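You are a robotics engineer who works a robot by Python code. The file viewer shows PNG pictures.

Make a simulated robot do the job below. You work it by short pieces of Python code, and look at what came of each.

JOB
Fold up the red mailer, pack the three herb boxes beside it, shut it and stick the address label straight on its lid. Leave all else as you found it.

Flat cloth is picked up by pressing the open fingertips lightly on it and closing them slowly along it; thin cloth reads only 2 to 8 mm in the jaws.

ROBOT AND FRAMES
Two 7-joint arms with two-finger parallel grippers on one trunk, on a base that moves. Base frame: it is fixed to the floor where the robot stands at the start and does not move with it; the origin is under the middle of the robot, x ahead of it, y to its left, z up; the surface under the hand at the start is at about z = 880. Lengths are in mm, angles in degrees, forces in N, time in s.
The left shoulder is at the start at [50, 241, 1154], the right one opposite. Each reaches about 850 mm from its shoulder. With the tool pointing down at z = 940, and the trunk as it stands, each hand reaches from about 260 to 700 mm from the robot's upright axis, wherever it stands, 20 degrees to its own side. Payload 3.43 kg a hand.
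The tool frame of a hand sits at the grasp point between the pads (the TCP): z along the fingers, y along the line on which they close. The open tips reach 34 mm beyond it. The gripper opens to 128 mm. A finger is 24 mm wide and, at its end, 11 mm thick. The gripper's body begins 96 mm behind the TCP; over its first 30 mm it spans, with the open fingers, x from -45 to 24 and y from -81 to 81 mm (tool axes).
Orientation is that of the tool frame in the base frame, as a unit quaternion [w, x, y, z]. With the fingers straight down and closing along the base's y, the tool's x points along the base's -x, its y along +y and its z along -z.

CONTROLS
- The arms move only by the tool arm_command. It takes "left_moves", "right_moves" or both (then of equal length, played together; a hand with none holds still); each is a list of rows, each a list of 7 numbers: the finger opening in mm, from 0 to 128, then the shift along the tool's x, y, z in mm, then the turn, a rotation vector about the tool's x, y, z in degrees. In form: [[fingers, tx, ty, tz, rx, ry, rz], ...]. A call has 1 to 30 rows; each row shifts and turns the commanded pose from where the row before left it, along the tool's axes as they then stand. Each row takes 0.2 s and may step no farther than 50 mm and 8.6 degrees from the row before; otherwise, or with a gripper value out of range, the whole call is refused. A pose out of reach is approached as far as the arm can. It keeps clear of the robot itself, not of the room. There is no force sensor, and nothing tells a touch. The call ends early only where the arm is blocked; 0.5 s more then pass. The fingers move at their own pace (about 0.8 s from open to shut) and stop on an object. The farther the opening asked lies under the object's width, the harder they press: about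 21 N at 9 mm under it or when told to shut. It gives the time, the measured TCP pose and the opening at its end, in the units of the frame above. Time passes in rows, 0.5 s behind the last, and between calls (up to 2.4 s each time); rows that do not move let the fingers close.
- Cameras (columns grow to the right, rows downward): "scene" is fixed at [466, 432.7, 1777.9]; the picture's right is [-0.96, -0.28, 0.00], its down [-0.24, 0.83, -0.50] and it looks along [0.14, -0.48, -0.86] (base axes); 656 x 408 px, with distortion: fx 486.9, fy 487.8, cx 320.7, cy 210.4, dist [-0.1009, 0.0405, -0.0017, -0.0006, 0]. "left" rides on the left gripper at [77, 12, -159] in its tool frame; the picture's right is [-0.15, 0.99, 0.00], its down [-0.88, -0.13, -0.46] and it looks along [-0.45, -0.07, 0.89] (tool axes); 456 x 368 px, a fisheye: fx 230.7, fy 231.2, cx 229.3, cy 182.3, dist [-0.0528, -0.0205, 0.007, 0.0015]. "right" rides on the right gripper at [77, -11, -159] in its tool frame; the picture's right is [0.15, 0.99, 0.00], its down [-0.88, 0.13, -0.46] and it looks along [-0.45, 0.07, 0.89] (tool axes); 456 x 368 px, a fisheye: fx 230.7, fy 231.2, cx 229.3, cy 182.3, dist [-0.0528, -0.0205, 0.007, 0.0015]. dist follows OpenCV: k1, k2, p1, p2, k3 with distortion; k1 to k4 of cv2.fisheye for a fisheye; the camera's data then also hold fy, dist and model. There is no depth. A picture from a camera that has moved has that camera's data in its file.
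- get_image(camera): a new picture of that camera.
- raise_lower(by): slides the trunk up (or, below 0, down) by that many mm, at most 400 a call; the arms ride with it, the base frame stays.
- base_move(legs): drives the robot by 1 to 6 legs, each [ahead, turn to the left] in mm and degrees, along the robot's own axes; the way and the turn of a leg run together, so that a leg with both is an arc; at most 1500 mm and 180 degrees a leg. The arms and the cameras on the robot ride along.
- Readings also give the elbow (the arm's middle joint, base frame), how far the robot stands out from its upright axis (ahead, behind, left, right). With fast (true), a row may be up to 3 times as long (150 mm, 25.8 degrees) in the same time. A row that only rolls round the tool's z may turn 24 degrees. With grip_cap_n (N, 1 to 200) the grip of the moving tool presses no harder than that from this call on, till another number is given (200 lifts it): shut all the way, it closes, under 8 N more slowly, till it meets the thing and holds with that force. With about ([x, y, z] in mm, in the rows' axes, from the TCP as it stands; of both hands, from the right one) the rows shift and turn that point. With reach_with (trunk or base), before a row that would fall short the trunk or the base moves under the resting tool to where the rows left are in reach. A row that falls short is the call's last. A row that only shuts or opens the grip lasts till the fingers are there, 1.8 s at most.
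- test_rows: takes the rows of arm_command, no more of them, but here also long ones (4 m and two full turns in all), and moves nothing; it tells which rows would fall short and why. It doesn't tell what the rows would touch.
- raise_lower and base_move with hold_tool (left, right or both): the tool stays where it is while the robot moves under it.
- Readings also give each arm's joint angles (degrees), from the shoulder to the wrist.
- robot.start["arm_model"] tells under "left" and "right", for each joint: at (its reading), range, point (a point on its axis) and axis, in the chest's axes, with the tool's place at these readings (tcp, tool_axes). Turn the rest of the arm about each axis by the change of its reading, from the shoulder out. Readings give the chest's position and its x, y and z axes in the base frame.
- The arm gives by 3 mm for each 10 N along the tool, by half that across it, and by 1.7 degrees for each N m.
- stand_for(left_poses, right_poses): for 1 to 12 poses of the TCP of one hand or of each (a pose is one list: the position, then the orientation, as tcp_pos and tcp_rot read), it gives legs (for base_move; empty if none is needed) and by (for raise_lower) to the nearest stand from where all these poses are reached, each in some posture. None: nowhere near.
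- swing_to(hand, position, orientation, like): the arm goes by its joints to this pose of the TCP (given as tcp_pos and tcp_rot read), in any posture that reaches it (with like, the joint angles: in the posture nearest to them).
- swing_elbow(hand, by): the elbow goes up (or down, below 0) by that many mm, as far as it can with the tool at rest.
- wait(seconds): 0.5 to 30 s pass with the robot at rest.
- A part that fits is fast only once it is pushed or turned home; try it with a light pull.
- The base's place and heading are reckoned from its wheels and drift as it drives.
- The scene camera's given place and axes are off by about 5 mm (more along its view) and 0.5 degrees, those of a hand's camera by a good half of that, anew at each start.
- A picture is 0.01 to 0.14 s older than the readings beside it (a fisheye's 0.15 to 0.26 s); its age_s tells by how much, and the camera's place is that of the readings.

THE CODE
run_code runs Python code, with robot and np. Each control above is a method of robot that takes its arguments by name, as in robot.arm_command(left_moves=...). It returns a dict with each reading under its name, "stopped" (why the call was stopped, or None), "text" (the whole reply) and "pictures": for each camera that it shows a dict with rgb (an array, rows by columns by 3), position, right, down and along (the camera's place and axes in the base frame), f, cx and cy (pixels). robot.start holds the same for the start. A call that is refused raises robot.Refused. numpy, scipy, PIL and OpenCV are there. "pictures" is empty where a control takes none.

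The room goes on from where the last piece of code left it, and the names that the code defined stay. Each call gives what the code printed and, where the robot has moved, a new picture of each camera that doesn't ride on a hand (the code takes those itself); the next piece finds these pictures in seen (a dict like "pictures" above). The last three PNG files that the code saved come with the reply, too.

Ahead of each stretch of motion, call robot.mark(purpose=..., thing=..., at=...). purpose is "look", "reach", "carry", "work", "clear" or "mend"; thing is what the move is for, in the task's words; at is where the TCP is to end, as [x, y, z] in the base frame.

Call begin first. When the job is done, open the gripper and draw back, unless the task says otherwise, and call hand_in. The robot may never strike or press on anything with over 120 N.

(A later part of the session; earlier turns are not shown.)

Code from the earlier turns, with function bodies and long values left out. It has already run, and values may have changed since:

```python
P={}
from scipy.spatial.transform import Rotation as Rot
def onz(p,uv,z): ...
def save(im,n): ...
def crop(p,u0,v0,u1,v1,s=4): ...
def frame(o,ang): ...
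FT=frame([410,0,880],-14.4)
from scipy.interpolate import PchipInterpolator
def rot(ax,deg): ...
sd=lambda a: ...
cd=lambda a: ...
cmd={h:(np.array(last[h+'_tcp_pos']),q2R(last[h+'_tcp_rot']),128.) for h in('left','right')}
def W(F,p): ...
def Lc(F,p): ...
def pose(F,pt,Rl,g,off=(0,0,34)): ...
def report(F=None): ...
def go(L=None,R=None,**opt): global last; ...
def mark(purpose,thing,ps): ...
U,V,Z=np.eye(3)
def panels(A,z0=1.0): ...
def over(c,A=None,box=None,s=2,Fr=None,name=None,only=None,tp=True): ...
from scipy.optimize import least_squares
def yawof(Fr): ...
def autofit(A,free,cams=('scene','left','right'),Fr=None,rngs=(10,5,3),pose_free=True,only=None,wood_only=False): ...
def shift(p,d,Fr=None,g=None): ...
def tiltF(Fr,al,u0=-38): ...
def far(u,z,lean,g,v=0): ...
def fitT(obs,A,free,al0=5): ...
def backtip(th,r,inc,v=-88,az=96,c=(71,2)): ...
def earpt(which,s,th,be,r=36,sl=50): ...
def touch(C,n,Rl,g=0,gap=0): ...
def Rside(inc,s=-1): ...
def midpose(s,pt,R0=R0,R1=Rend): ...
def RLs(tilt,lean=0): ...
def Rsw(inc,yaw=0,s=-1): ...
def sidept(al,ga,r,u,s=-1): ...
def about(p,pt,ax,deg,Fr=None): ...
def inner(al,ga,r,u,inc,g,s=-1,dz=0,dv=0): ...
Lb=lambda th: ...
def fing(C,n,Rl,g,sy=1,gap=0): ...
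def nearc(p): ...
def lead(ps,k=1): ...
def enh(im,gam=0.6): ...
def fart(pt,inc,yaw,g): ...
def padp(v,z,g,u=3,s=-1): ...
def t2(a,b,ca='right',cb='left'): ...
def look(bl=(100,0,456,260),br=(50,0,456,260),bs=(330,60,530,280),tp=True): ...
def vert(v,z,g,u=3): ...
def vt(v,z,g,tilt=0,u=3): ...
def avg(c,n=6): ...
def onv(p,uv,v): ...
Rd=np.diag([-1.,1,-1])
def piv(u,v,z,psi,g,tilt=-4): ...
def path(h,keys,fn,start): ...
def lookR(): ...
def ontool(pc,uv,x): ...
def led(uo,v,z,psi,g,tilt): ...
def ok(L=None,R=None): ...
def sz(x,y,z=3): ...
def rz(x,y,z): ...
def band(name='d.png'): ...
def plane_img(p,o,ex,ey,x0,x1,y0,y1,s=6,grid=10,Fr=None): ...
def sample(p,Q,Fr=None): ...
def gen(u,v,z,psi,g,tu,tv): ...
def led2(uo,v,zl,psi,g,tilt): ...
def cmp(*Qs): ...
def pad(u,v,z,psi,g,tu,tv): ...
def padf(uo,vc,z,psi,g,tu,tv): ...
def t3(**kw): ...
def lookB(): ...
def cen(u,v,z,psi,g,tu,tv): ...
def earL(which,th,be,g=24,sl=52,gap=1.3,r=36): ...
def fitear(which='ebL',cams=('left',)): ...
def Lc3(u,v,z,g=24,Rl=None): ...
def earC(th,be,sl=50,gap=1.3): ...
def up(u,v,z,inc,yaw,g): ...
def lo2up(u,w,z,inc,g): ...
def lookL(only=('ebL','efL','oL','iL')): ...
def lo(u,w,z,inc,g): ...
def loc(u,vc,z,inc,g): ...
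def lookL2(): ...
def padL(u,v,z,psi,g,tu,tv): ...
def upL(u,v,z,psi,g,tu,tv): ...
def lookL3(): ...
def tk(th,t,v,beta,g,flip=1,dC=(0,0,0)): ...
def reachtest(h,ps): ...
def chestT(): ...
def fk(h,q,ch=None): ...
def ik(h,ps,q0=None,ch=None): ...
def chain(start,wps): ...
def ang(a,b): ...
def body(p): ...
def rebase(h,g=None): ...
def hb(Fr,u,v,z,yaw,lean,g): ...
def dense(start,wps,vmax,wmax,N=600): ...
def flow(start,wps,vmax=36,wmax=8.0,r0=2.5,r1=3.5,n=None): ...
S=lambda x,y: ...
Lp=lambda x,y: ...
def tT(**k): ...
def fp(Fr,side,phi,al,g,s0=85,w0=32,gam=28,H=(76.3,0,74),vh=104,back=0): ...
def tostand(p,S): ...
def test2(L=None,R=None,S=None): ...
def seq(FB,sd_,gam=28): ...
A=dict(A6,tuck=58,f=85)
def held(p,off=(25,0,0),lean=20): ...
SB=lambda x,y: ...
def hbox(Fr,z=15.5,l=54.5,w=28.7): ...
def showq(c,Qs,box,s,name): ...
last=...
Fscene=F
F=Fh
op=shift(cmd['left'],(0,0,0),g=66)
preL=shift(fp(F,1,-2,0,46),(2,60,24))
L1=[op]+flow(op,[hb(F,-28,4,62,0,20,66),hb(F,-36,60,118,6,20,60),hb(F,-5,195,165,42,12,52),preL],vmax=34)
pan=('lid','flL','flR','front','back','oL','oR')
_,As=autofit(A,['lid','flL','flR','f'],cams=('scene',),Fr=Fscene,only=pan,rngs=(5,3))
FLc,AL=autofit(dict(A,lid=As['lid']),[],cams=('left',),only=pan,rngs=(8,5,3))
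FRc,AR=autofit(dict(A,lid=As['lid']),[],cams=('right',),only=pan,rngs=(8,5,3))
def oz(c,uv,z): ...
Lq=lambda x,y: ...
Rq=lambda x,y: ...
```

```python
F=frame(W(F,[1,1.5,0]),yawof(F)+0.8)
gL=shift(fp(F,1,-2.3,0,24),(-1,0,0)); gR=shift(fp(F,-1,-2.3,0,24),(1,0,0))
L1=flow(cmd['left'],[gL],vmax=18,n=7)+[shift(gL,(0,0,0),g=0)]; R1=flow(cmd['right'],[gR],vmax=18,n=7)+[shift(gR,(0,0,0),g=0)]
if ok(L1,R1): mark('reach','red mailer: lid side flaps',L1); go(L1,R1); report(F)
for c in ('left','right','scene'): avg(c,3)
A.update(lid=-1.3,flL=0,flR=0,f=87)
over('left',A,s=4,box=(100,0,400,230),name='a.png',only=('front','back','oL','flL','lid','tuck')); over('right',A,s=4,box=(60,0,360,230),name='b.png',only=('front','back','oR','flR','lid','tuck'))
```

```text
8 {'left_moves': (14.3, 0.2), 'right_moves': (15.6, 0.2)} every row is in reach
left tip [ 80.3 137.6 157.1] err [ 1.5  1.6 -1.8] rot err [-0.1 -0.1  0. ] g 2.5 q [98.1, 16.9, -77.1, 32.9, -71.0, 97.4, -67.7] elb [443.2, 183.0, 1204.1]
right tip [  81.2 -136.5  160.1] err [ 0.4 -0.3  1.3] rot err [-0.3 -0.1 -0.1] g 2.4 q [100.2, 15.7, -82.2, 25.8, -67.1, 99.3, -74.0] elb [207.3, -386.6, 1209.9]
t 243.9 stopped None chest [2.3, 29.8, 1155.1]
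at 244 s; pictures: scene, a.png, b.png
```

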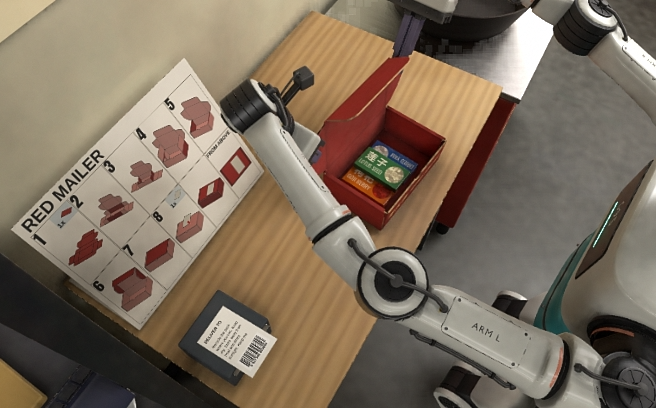

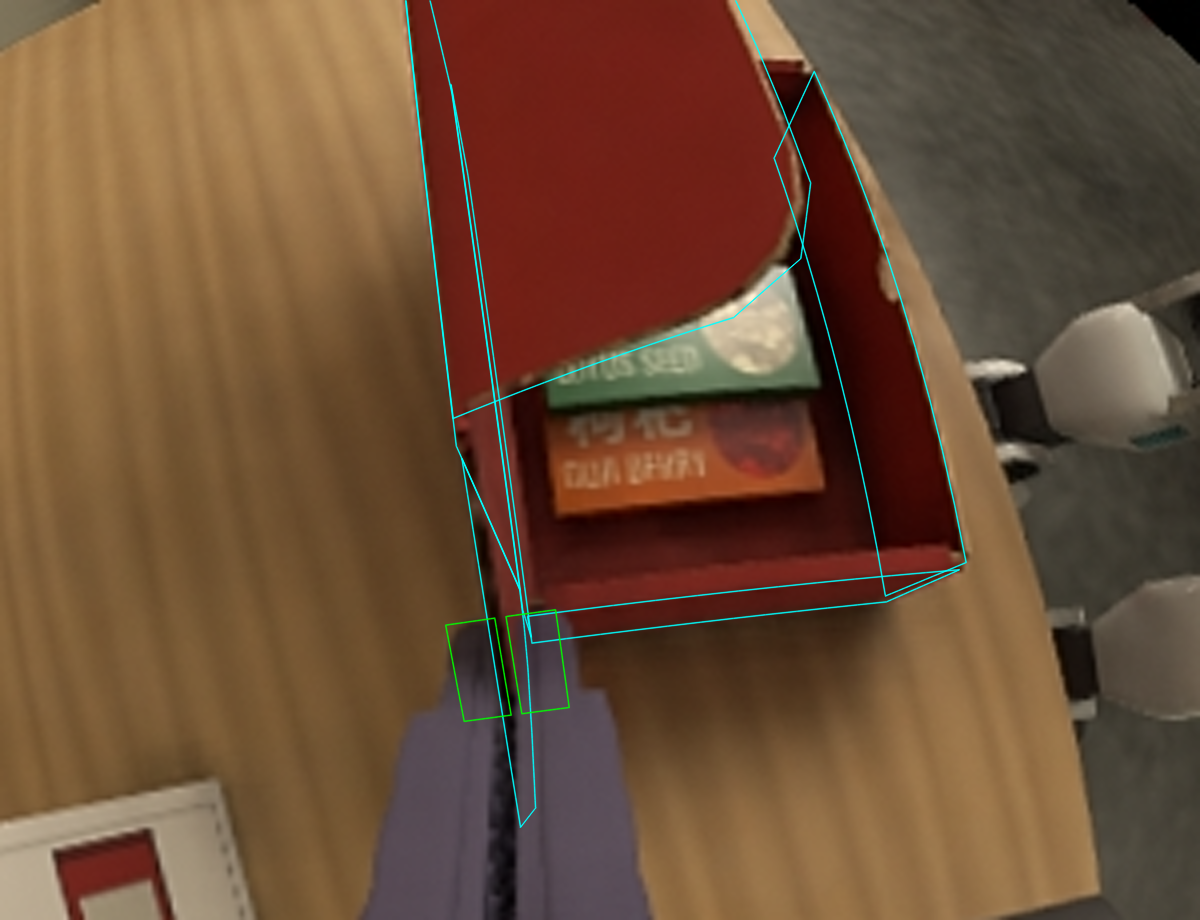

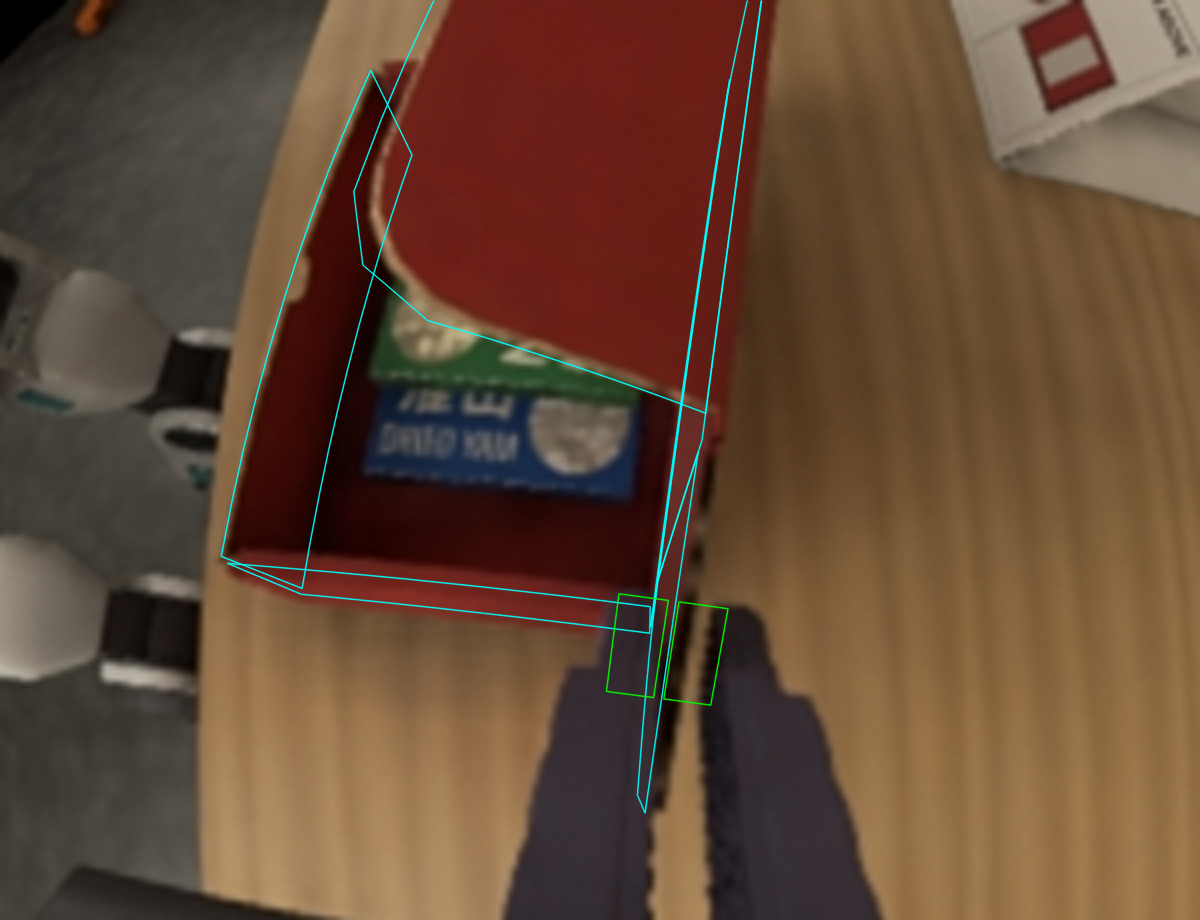

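```python
def fpath(side,keys,g=0,du=0):
    K=np.array(keys,float); t=np.r_[0,np.cumsum(np.linalg.norm(np.diff(K,axis=0),axis=1))]; f=PchipInterpolator(t,K)
    return [shift(fp(F,side,*f(x),g),(du*max(0,1-f(x)[1]/60),0,0)) for x in np.linspace(0,t[-1],max(3,int(t[-1]/6)))[1:]]
keys=[(-2.3,0),(-3,30),(-3,70),(0,90),(6,98)]
L1=flow(cmd['left'],fpath(1,keys,du=-1),wmax=7,r0=3,n=19); R1=flow(cmd['right'],fpath(-1,keys,du=1),wmax=7,r0=3,n=19)
if ok(L1,R1): mark('work','red mailer: lid side flaps',L1); go(L1,R1); report(F)
for c in ('left','right','scene'): avg(c,3)
A.update(lid=7,flL=98,flR=98)
over('left',A,s=4,box=(60,0,400,250),name='a.png',only=('back','oL','iL','flL','lid')); over('right',A,s=4,box=(60,0,400,250),name='b.png',only=('back','oR','iR','flR','lid'))
over('scene',A,s=5,box=(290,30,470,240),name='c.png',Fr=Fscene,only=('front','oL','flL','flR','lid','tuck'))
```

```text
19 {'left_moves': (6.4, 6.3), 'right_moves': (6.4, 6.3)} every row is in reach
left tip [ 35.8  99.1 153.4] err [ 0.  -0.5 -1.7] rot err [0.  0.2 0.1] g 2.5 q [109.0, 24.0, -94.9, 97.2, -105.8, 85.1, 82.5] elb [439.7, 228.8, 1247.2]
right tip [  36.5 -101.4  156.7] err [ 0.8 -2.   1.6] rot err [0.1 0.3 0.2] g 2.4 q [113.5, 28.2, -100.1, 99.3, -102.3, 80.1, 79.8] elb [147.4, -434.1, 1262.8]
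t 248.1 stopped None chest [2.3, 29.8, 1155.6]
at 248 s; pictures: scene, a.png, b.png, c.png
```

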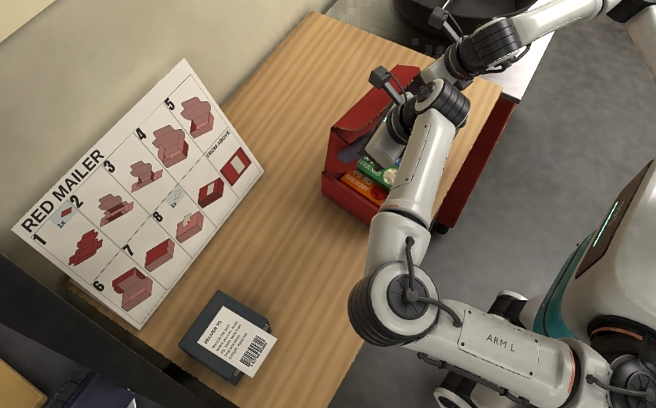

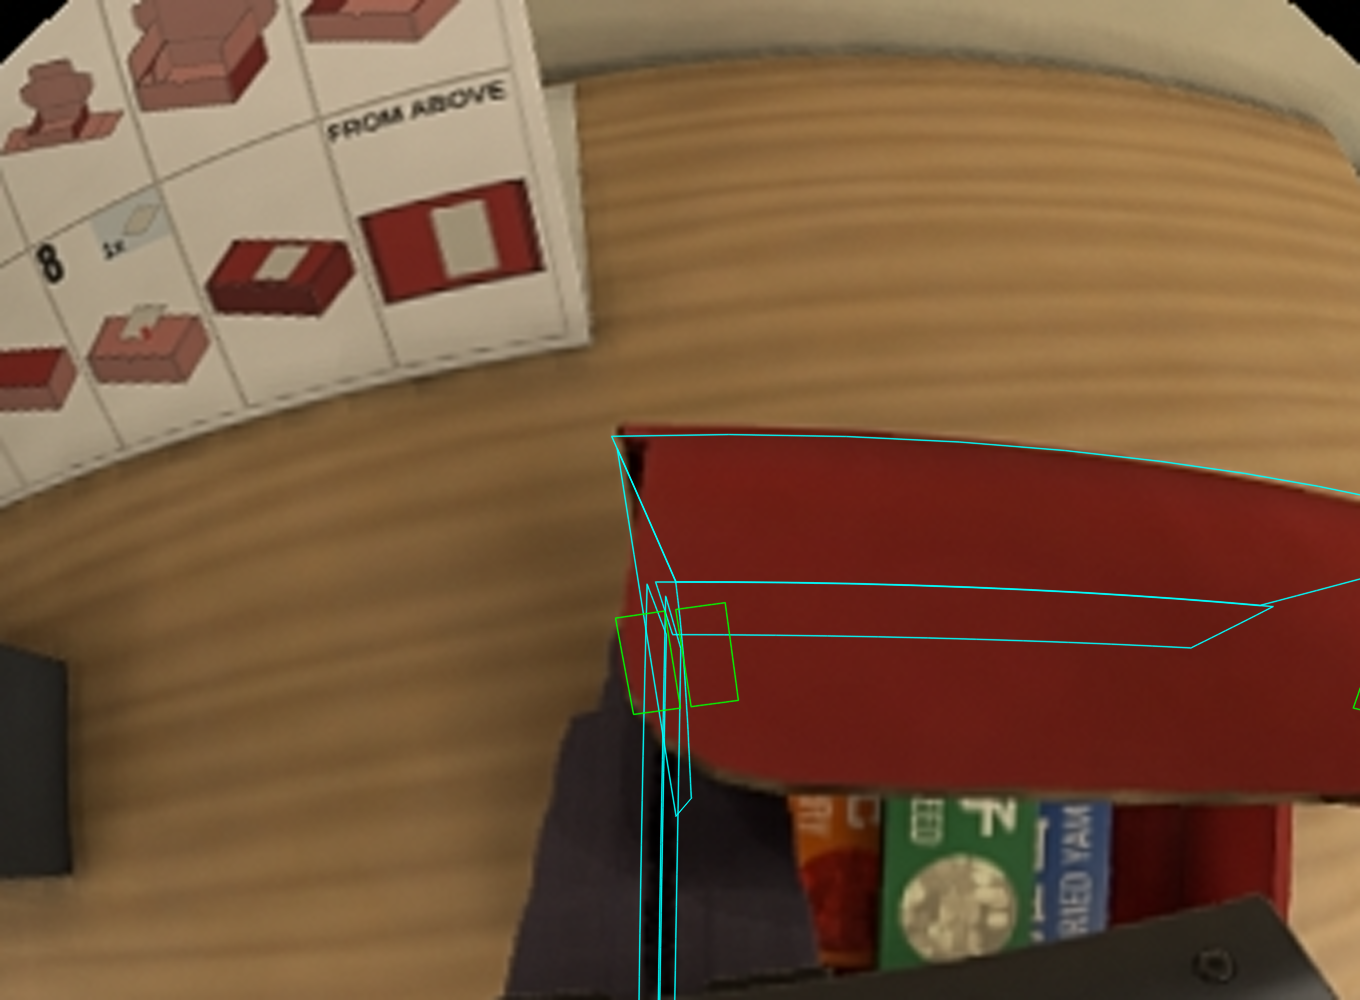

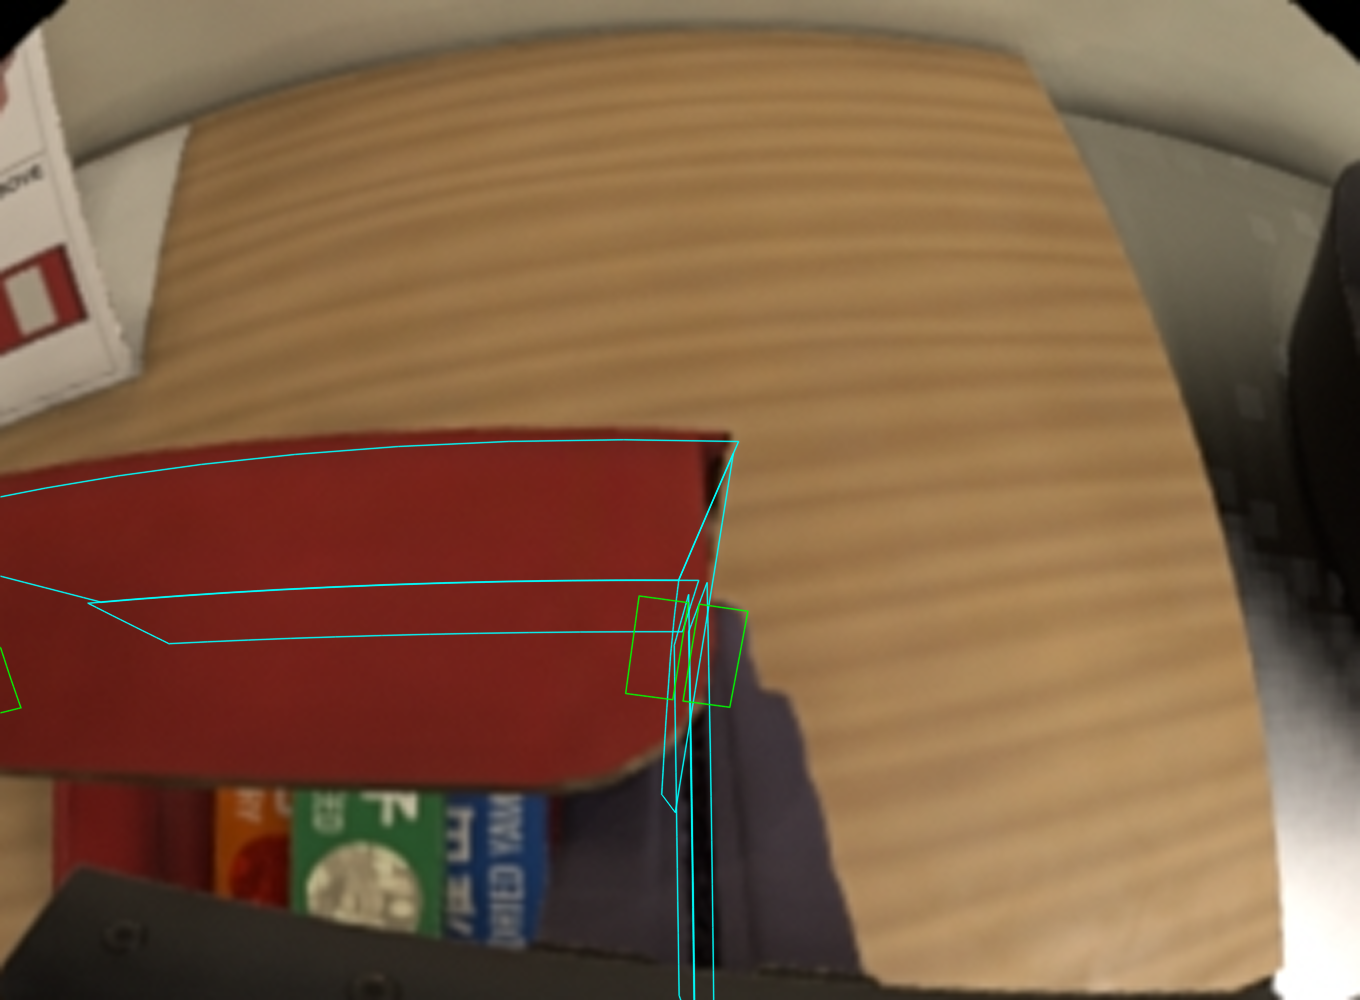

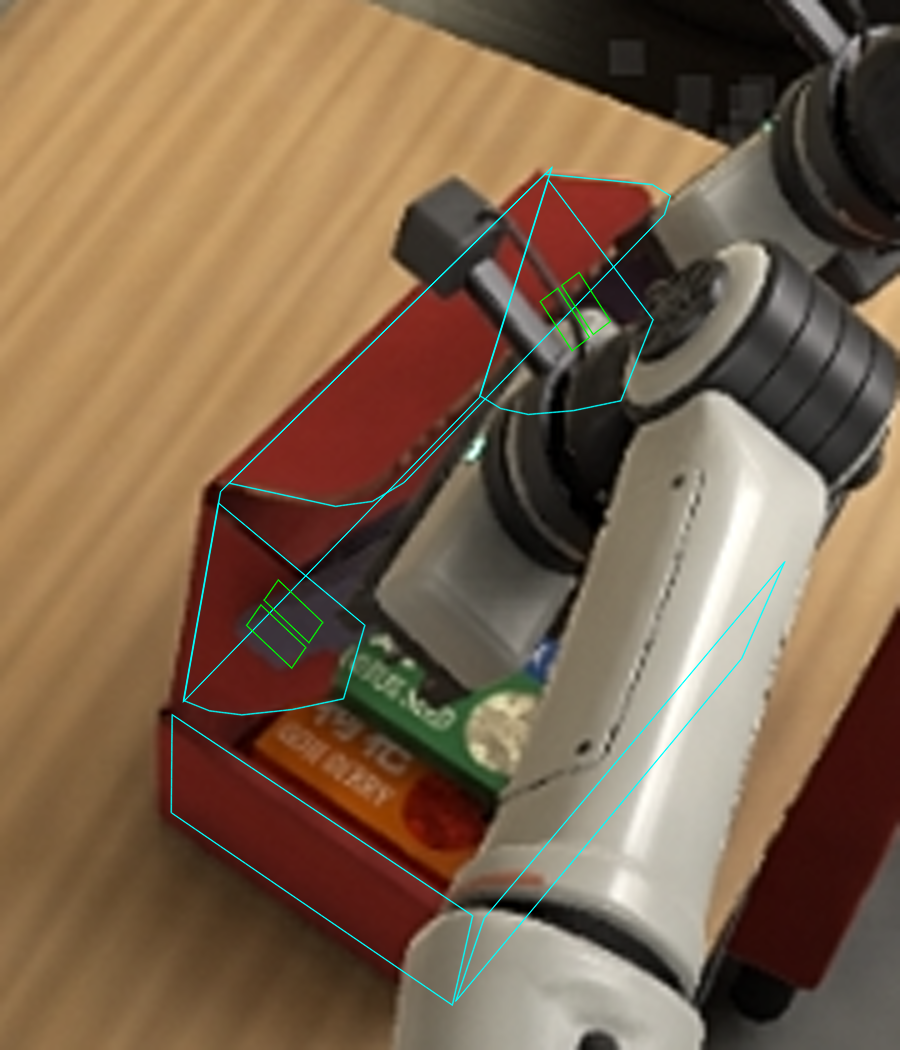

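```python
Hh=(79,0,74)
def lidrot(p,d): return about(p,Hh,(0,1,0),-d)
L1=flow(cmd['left'],[lidrot(cmd['left'],d) for d in range(6,49,6)],wmax=5.5,n=12); R1=flow(cmd['right'],[lidrot(cmd['right'],d) for d in range(6,49,6)],wmax=5.5,n=12)
if ok(L1,R1): mark('work','red mailer: lid',L1); go(L1,R1); report(F)
for c in ('left','right','scene'): avg(c,3)
A.update(lid=55)
over('left',A,s=4,box=(60,40,400,290),name='a.png',only=('back','oL','iL','flL','lid')); over('right',A,s=4,box=(60,40,400,290),name='b.png',only=('back','oR','iR','flR','lid'))
save(enh(crop(P['scene'],305,70,445,240,7)),'c.png')
```

```text
12 {'left_moves': (11.3, 5.2), 'right_moves': (11.3, 5.2)} every row is in reach
left tip [ -9.  101.2  96.2] err [ 1.1  1.8 -0.5] rot err [-0.1 -0.6 -0.1] g 2.5 q [106.5, 6.1, -136.5, 125.6, -164.1, 106.1, 148.6] elb [428.2, 138.0, 1230.7]
right tip [-11.  -98.6 100.9] err [-0.9  0.9  4.2] rot err [-0.4 -0.5  0.2] g 2.4 q [112.1, 6.4, -143.0, 129.4, -164.1, 102.8, 154.4] elb [217.3, -348.3, 1253.1]
t 250.9 stopped None chest [2.3, 28.8, 1154.9]
at 251 s; pictures: scene, a.png, b.png, c.png
```

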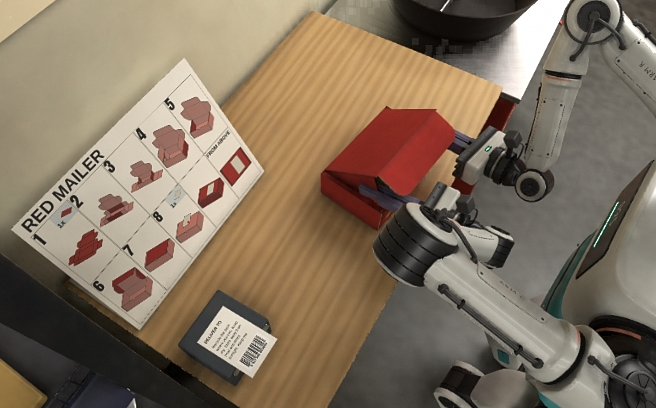

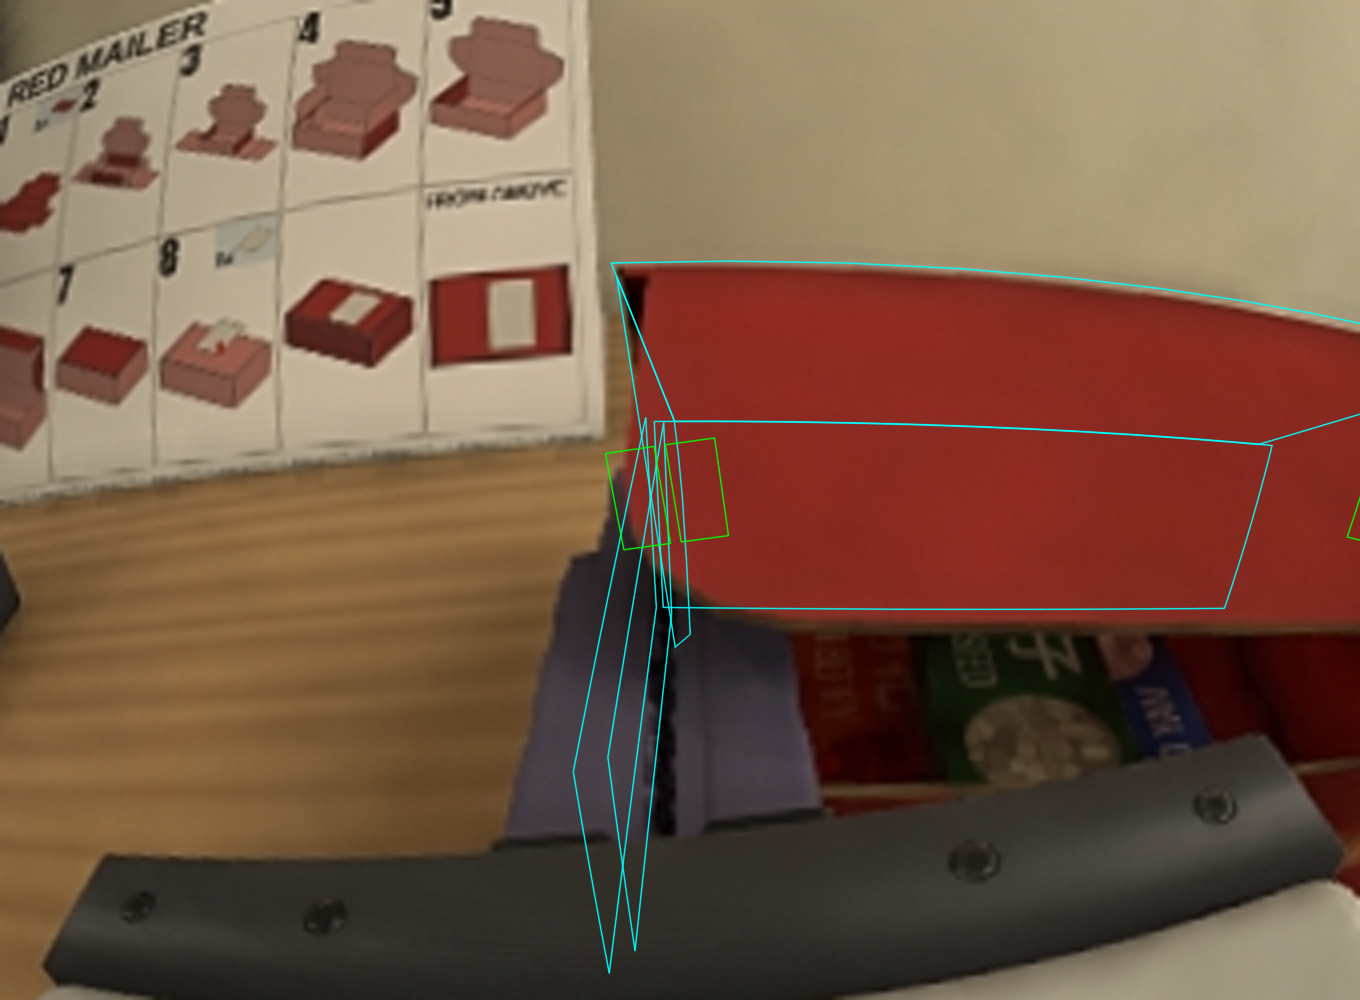

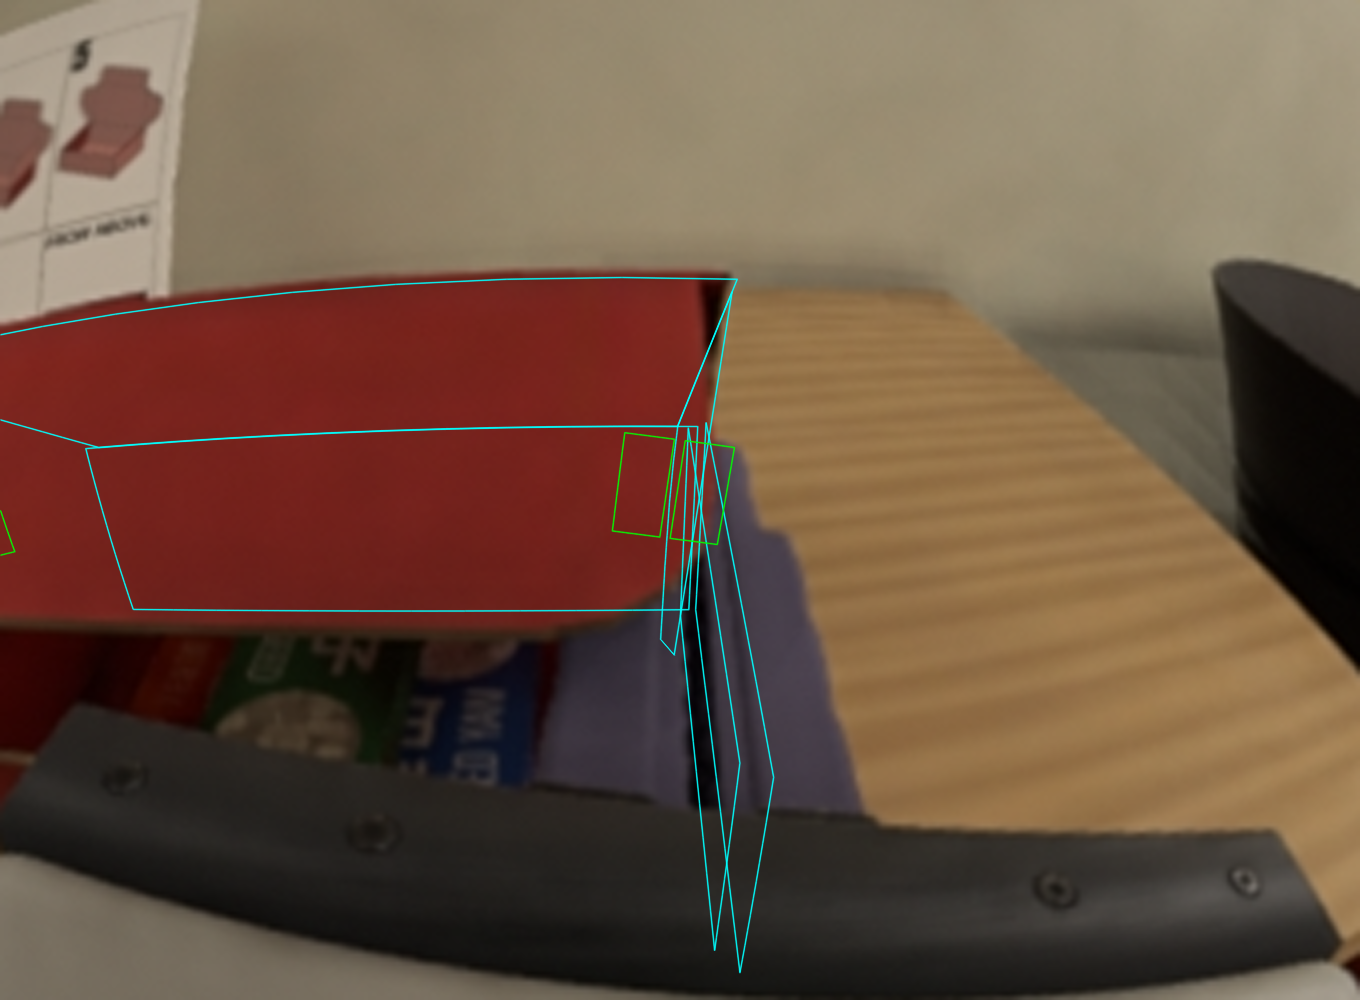

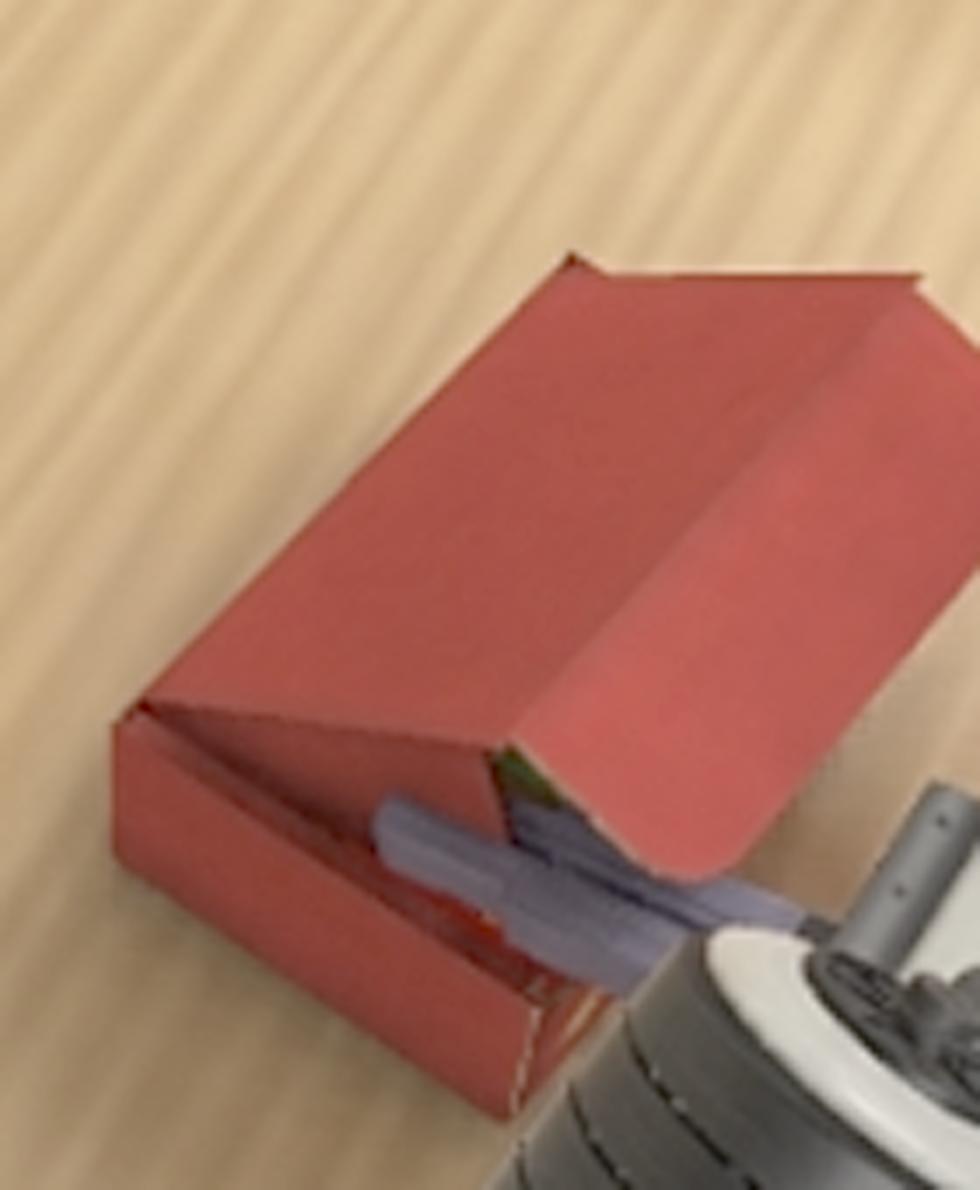

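```python
print(Lc(FT,F[0]),yawof(F)+14.4)
A['tuck']=59
Fs2,A7=autofit(A,['lid','tuck'],cams=('scene',),Fr=Fscene,only=('lid','tuck','oL','back'),rngs=(6,4,3))
over('scene',A7,s=7,box=(305,70,465,240),name='c.png',Fr=Fs2,only=('front','oL','iL','flL','lid','tuck','back'))
print(Lc(F,Fs2[0]))
Ru=rot(Z,180)@Rd   # vertical, camera away from the robot
def cu(Fr,u,v,z,pitch,yaw,g,off=(0,0,34)):
    "camera-up hand pointing along +u, pitched down by pitch (90 = vertical)"
    return pose(Fr,[u,v,z],rot(Z,yaw)@rot(V,-(90-pitch))@Ru,g,off)
print(F[1].T@cmd['right'][1]); print(F[1].T@cu(F,0,0,0,8,0,0)[1])
Rw=[cu(F,-55,-106,106,12,0,14),cu(F,-60,-150,115,20,5,14),cu(F,-35,-130,195,50,10,30),cu(F,0,-20,185,70,5,60),cu(F,15,0,135,70,0,60),cu(F,0,0,80,70,0,60)]
print(test2(None,Rw))
for pit,yw,vv in ((12,0,20),(12,-15,10),(12,-30,0),(20,-15,10),(25,-20,10),(35,-20,10)):
    Lw=[cu(F,-55,106,104,12,-5,14),cu(F,-60,150,112,20,-12,14),cu(F,-90,100,175,30,yw,0),cu(F,-92,vv,160,max(pit,22),yw,0),cu(F,-70,vv,128,pit,yw,0),cu(F,-58,vv,118,pit,yw,0),cu(F,-66,vv,92,pit,yw,0),cu(F,-90,vv+20,105,pit+8,yw,0)]
    print(pit,yw,vv,test2(Lw,None)[:150])
```

```text
[ 138.2 -162.9    0. ] -7.66152598816746
T [ 144.2 -155.9    0. ] yaw -8.0 {'lid': 55.0, 'tuck': 50.0} n 85 med 0.4
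[5.  7.8 0. ]
[[ 0.1 -0.1  1. ]
 [-0.1 -1.  -0.1]
 [ 1.  -0.1 -0.1]]
[[ 0.1 -0.   1. ]
 [-0.  -1.  -0. ]
 [ 1.  -0.  -0.1]]
right hand would fall short: row 2, 3 (row 2: joint 3, 4, 5 at its end (1 is at the shoulder); short by 34.0 mm and 7.0 degrees; another posture of the arm reaches the last pose; with reach_with the robot looks for a place from which the rows are in reach)
12 0 20 left hand would fall short: row 2, 3 (row 2: joint 3, 4, 5 at its end (1 is at the shoulder); short by 41.0 mm and 8.0 degrees; another posture of the
12 -15 10 left hand would fall short: row 2, 3, 4 (row 2: joint 3, 4, 5 at its end (1 is at the shoulder); short by 41.0 mm and 8.0 degrees; another posture of 
12 -30 0 left hand would fall short: row 2, 3, 4, 5, 6, 7, 8 (row 2: joint 3, 4, 5 at its end (1 is at the shoulder); short by 41.0 mm and 8.0 degrees; another
20 -15 10 left hand would fall short: row 2, 3, 4 (row 2: joint 3, 4, 5 at its end (1 is at the shoulder); short by 41.0 mm and 8.0 degrees; another posture of 
25 -20 10 left hand would fall short: row 2, 3, 4 (row 2: joint 3, 4, 5 at its end (1 is at the shoulder); short by 41.0 mm and 8.0 degrees; another posture of 
35 -20 10 left hand would fall short: row 2, 3, 4 (row 2: joint 3, 4, 5 at its end (1 is at the shoulder); short by 41.0 mm and 8.0 degrees; another posture of
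at 251 s; pictures: scene, c.png
```

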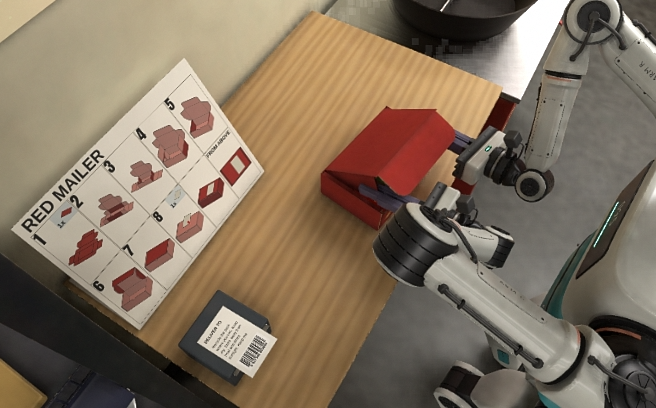

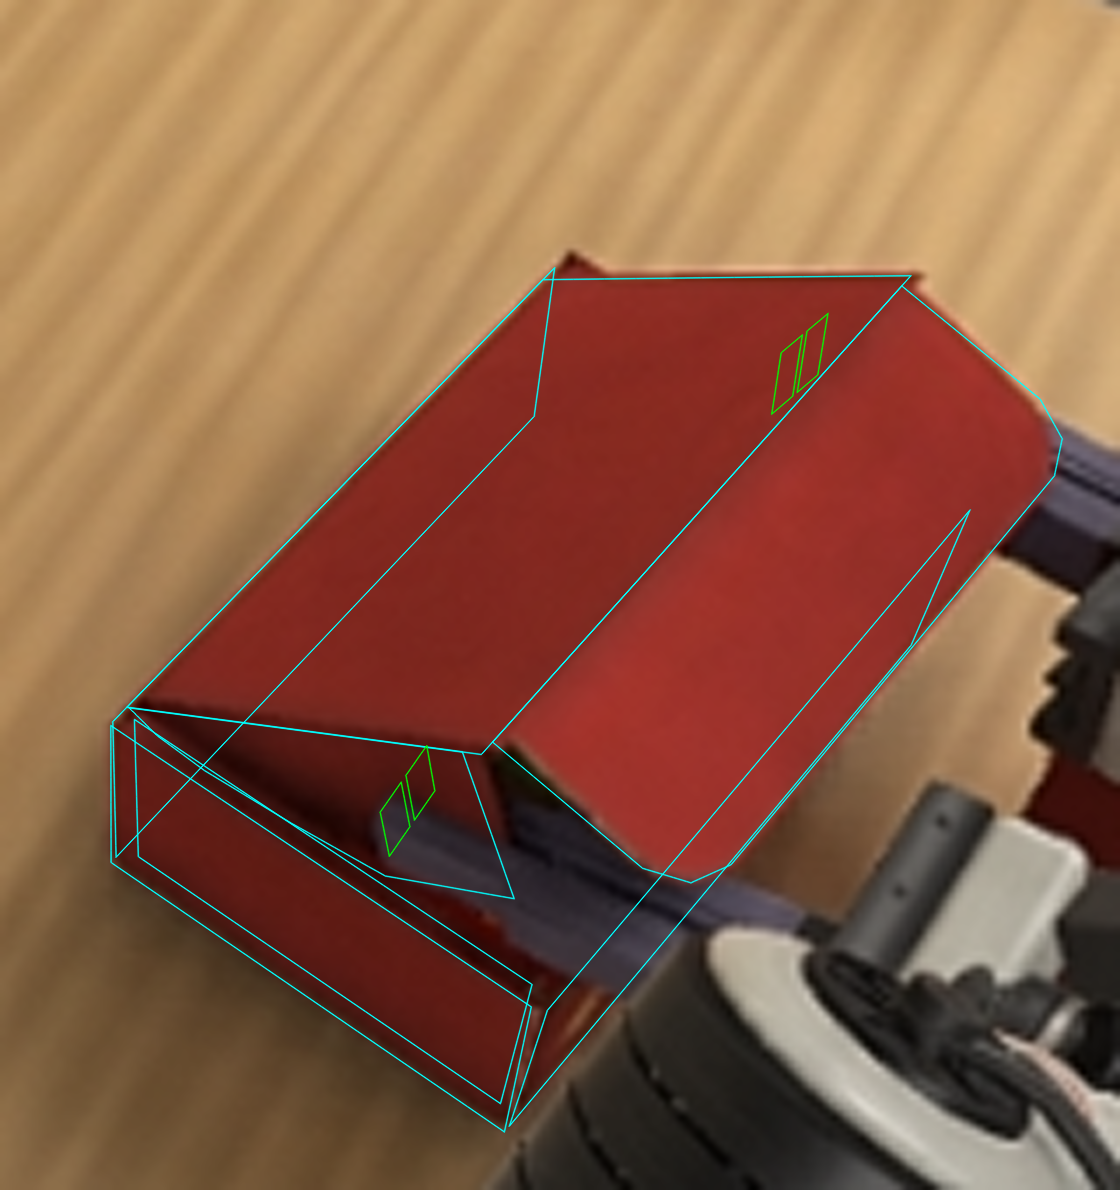

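```python
def selfmotion(h,P_,q3s,q0=None,ch=None):
    q=np.array(q0 if q0 is not None else last[h+'_joint angles'],float); ch=ch or chestT()
    for q3 in q3s:
        def res(x):
            p,R_,_=fk(h,x,ch); return np.r_[p-P_[0],3*np.degrees(Rot.from_matrix(R_@P_[1].T).as_rotvec()),x[2]-q3,0.001*(x-q)]
        s=least_squares(res,q); q=s.x; print('  ',np.round(q),'elb',np.round(Lc(F,fk(h,q,ch)[2][3])),round(np.linalg.norm(s.fun[:6]),1))
selfmotion('right',cmd['right'],[-143,-130,-115,-100,-85,-70,-55,-40,-25])
print('exit pose'); selfmotion('right',Rw[1],[-143,-130,-115,-100,-85,-70,-55,-40,-25])
x,y,h=last['robot x, y, heading']; S0=np.r_[Lc(FT,[x,y,880])[:2],h+14.4]
for back in (0,40,80,120):
    Sx=(S0[0]-back*cd(S0[2]),S0[1]-back*sd(S0[2]),S0[2])
    print(back,test2(None,[cmd['right']]+Rw,S=Sx)[:140])
for yw in (-5,-15,-25):
    print(yw,test2(None,[cu(F,-52,-104,105,12,0,12),cu(F,-50,-135,112,22,yw,12),cu(F,-35,-140,150,42,yw,20),cu(F,-25,-125,195,58,yw/2,30)]+Rw[3:])[:140])
```

```text
[ 112.    6. -143.  129. -164.  102.  155.] elb [-206. -248.  376.] 0.0
   [  98.   20. -130.  129. -177.  106.  135.] elb [-205. -319.  306.] 0.0
   [  83.   29. -115.  129. -190.  105.  117.] elb [-223. -361.  233.] 0.0
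   [  68.   33. -100.  129. -199.  101.  103.] elb [-251. -379.  170.] 0.0
   [  53.   34.  -85.  129. -207.   96.   91.] elb [-286. -382.  113.] 0.0
   [  37.   31.  -70.  129. -213.   89.   79.] elb [-328. -368.   60.] 0.0
   [  22.   24.  -55.  129. -219.   80.   66.] elb [-381. -335.   10.] 0.0
   [   7.   10.  -40.  129. -224.   66.   50.] elb [-449. -266.  -29.] 0.0
   [  -9.  -16.  -25.  129. -221.   45.   23.] elb [-529. -134.  -20.] 0.0
exit pose
   [ 122.   37. -143.  148. -173.   84.  129.] elb [-276. -403.  396.] 0.0
   [ 109.   47. -130.  148. -175.   86.  115.] elb [-286. -442.  337.] 0.0
   [  95.   53. -115.  148. -177.   87.  103.] elb [-300. -463.  283.] 0.0
   [  80.   56. -100.  148. -179.   87.   94.] elb [-314. -471.  238.] 0.0
   [  65.   56.  -85.  148. -180.   87.   85.] elb [-328. -472.  197.] 0.0
   [  50.   54.  -70.  148. -182.   87.   76.] elb [-345. -466.  155.] 0.0
   [  36.   49.  -55.  148. -184.   86.   66.] elb [-367. -450.  107.] 0.0
   [  21.   40.  -40.  148. -186.   85.   51.] elb [-398. -414.   51.] 0.0
   [   7.   20.  -25.  148. -189.   82.   28.] elb [-446. -325.  -14.] 0.0
0 right hand would fall short: row 3, 4 (row 3: joint 3, 4, 5 at its end (1 is at the shoulder); short by 34.0 mm and 7.0 degrees; another pos
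40 right hand would fall short: row 3 (row 3: joint 3, 5 at its end (1 is at the shoulder); short by 44.0 mm and 9.0 degrees; another posture o
80 right hand would fall short: row 3 (row 3: joint 3, 5 at its end (1 is at the shoulder); short by 51.0 mm and 10.0 degrees; another posture 
120 right hand would fall short: row 2, 3 (row 2: joint 3, 5 at its end (1 is at the shoulder); short by 35.0 mm and 6.0 degrees; another postur
-5 every row is in reach
-15 every row is in reach
-25 every row is in reach
at 251 s; pictures: scene
```

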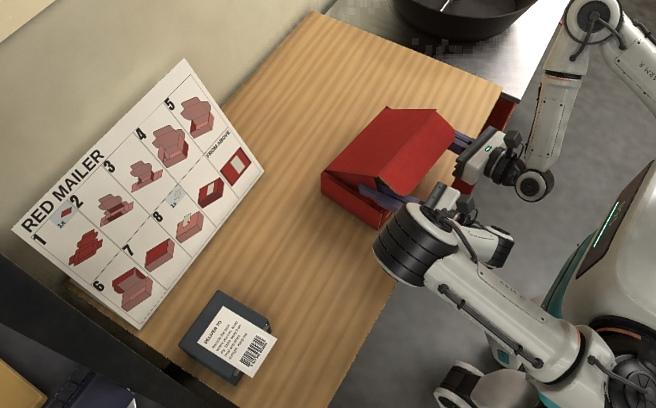

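```python
def samples(A,Fr,only=None,step=4):
    out={}
    for n,X in panels(A).items():
        if n.startswith('slot') or (only and n not in only): continue
        pts=[]; c=X.mean(0)
        for i in range(len(X)):
            a,b=X[i],X[(i+1)%len(X)]; m=max(2,int(np.linalg.norm(b-a)/step))
            for s in np.linspace(0,1,m,endpoint=False):
                e=a+(b-a)*s; pts+=[e+(c-e)*k for k in (0,.15,.3,.45,.6,.75,.9)]
        out[n]=np.array(pts)@Fr[1].T+Fr[0]
    return out
def gboxes(g):
    B={}
    for s in(1,-1):
        B['tip%+d'%s]=((-12,12),sorted((s*g/2,s*(g/2+11))),(-8,34)); B['fin%+d'%s]=((-13,13),sorted((s*g/2,s*(g/2+17))),(-96,-8))
    B['body']=((-45,24),(-81,81),(-126,-96)); B['up']=((-62,45),(-76,76),(-170,-126)); B['wr']=((-52,52),(-52,52),(-250,-170)); B['cam']=((55,105),(-35,35),(-185,-135))
    return B
def clear(p,Sm):
    best=(1e9,)
    for n,X in Sm.items():
        Y=(X-p[0])@p[1]
        for k,b in gboxes(p[2]).items():
            b=np.array(b); d=np.maximum(b[:,0]-Y,Y-b[:,1]); D=np.linalg.norm(np.maximum(d,0),axis=1)+np.minimum(d.max(1),0)
            if D.min()<best[0]: best=(round(float(D.min()),1),n,k)
    return best
F=frame(W(F,[3,2.5,0]),yawof(F)); A.update(lid=55,tuck=56,flL=90,flR=90)
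Sm=samples(A,F,only=('lid','tuck','oL','oR','iL','iR','front','flL','flR'))
report(F)
r0=shift(cmd['right'],(0,-3.5,0),g=11)
Rw=[cu(F,-56,-107,105,11,-3,11),cu(F,-56,-140,111,19,-6,11),cu(F,-42,-146,150,40,-6,20),cu(F,-22,-120,195,58,-3,36),cu(F,8,-30,176,70,0,58),cu(F,22,0,134,70,0,60)]
R1=[r0,r0]+flow(r0,Rw,vmax=26,r1=4)
for p in R1: print(np.round(Lc(F,p[0]+34*p[1][:,2])),clear(p,Sm))
ok(None,R1)
```

```text
left tip [-12.   98.7  96.2] err [ 1.1  1.8 -0.5] rot err [-0.1 -0.6 -0.1] g 2.5 q [106.5, 6.1, -136.5, 125.6, -164.1, 106.1, 148.6] elb [428.2, 138.0, 1230.7]
right tip [ -14.  -101.1  100.9] err [-0.9  0.9  4.2] rot err [-0.4 -0.5  0.2] g 2.4 q [112.1, 6.4, -143.0, 129.4, -164.1, 102.8, 154.4] elb [217.3, -348.3, 1253.1]
t 250.9 stopped None chest [2.3, 28.8, 1154.9]
[ -13. -106.   96.] (1.1, 'flR', 'tip+1')
[ -13. -106.   96.] (1.1, 'flR', 'tip+1')
[ -19. -104.   97.] (0.4, 'flR', 'tip+1')
[ -35. -102.  100.] (0.3, 'flR', 'tip+1')
[ -57. -108.  105.] (6.4, 'flR', 'tip-1')
[ -57. -132.  109.] (10.0, 'tuck', 'fin-1')
[ -54. -145.  117.] (16.3, 'tuck', 'fin-1')
[ -49. -148.  131.] (17.1, 'tuck', 'fin-1')
[ -43. -147.  147.] (19.9, 'lid', 'tip-1')
[ -37. -141.  165.] (11.6, 'lid', 'tip-1')
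[ -31. -133.  184.] (17.2, 'lid', 'tip-1')
[ -21. -118.  195.] (31.1, 'lid', 'tip-1')
[-12. -96. 192.] (33.2, 'lid', 'tip-1')
[ -5. -73. 188.] (33.4, 'flR', 'tip+1')
[  1. -50. 182.] (33.4, 'lid', 'tip+1')
[  9. -28. 175.] (32.4, 'lid', 'tip-1')
[ 15. -14. 160.] (24.3, 'lid', 'tip+1')
[ 19.  -6. 146.] (15.1, 'lid', 'tip+1')
[ 21.  -2. 138.] (9.1, 'lid', 'tip+1')
[ 22.  -0. 134.] (6.8, 'lid', 'tip+1')
20 {'right_moves': (24.4, 7.5)} every row is in reach
at 251 s; pictures: scene
```

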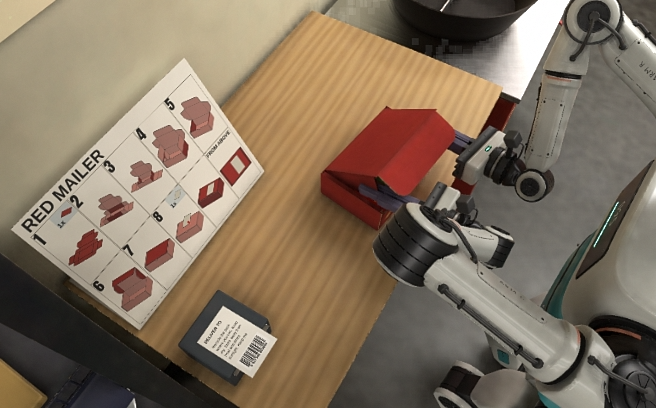

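```python
rebase('right')
r0=shift(cmd['right'],(0,-3,-0.5),g=14)
Rw=[cu(F,-56,-107,104,10,-3,14),cu(F,-56,-140,110,18,-6,14),cu(F,-42,-147,150,40,-6,20),cu(F,-22,-120,195,58,-3,36),cu(F,8,-30,176,70,0,58),cu(F,22,0,135,70,0,60)]
R1=[r0,r0]+flow(r0,Rw,vmax=26,r1=4)
if ok(None,R1): mark('reach','red mailer: lid',R1); go(None,R1); report(F)
for c in ('left','right','scene'): avg(c,3)
over('left',A,s=3,box=(60,40,456,290),name='a.png',only=('tuck','oL','flL','lid','front')); over('right',A,s=3,box=(20,0,440,290),name='b.png',only=('back','oR','oL','lid','tuck'))
over('scene',A,s=7,box=(305,70,465,240),name='c.png',only=('oL','lid','tuck','front'))
```

```text
20 {'right_moves': (24.5, 7.5)} every row is in reach
left tip [-11.9  98.7  95.9] err [ 1.3  1.6 -0.4] rot err [ 0.1  0.1 -0. ] g 2.5 q [106.9, 6.5, -136.1, 126.0, -163.5, 105.4, 148.1] elb [427.2, 138.2, 1231.2]
right tip [ 22.8  -1.4 131.6] err [ 1.1 -1.4 -3.3] rot err [ 0.1  0.4 -0.3] g 59.1 q [121.3, 7.1, -114.9, 77.1, -72.3, 70.2, 64.1] elb [197.3, -333.0, 1306.1]
t 255.6 stopped None chest [1.6, 29.9, 1153.5]
at 256 s; pictures: scene, a.png, b.png, c.png
```

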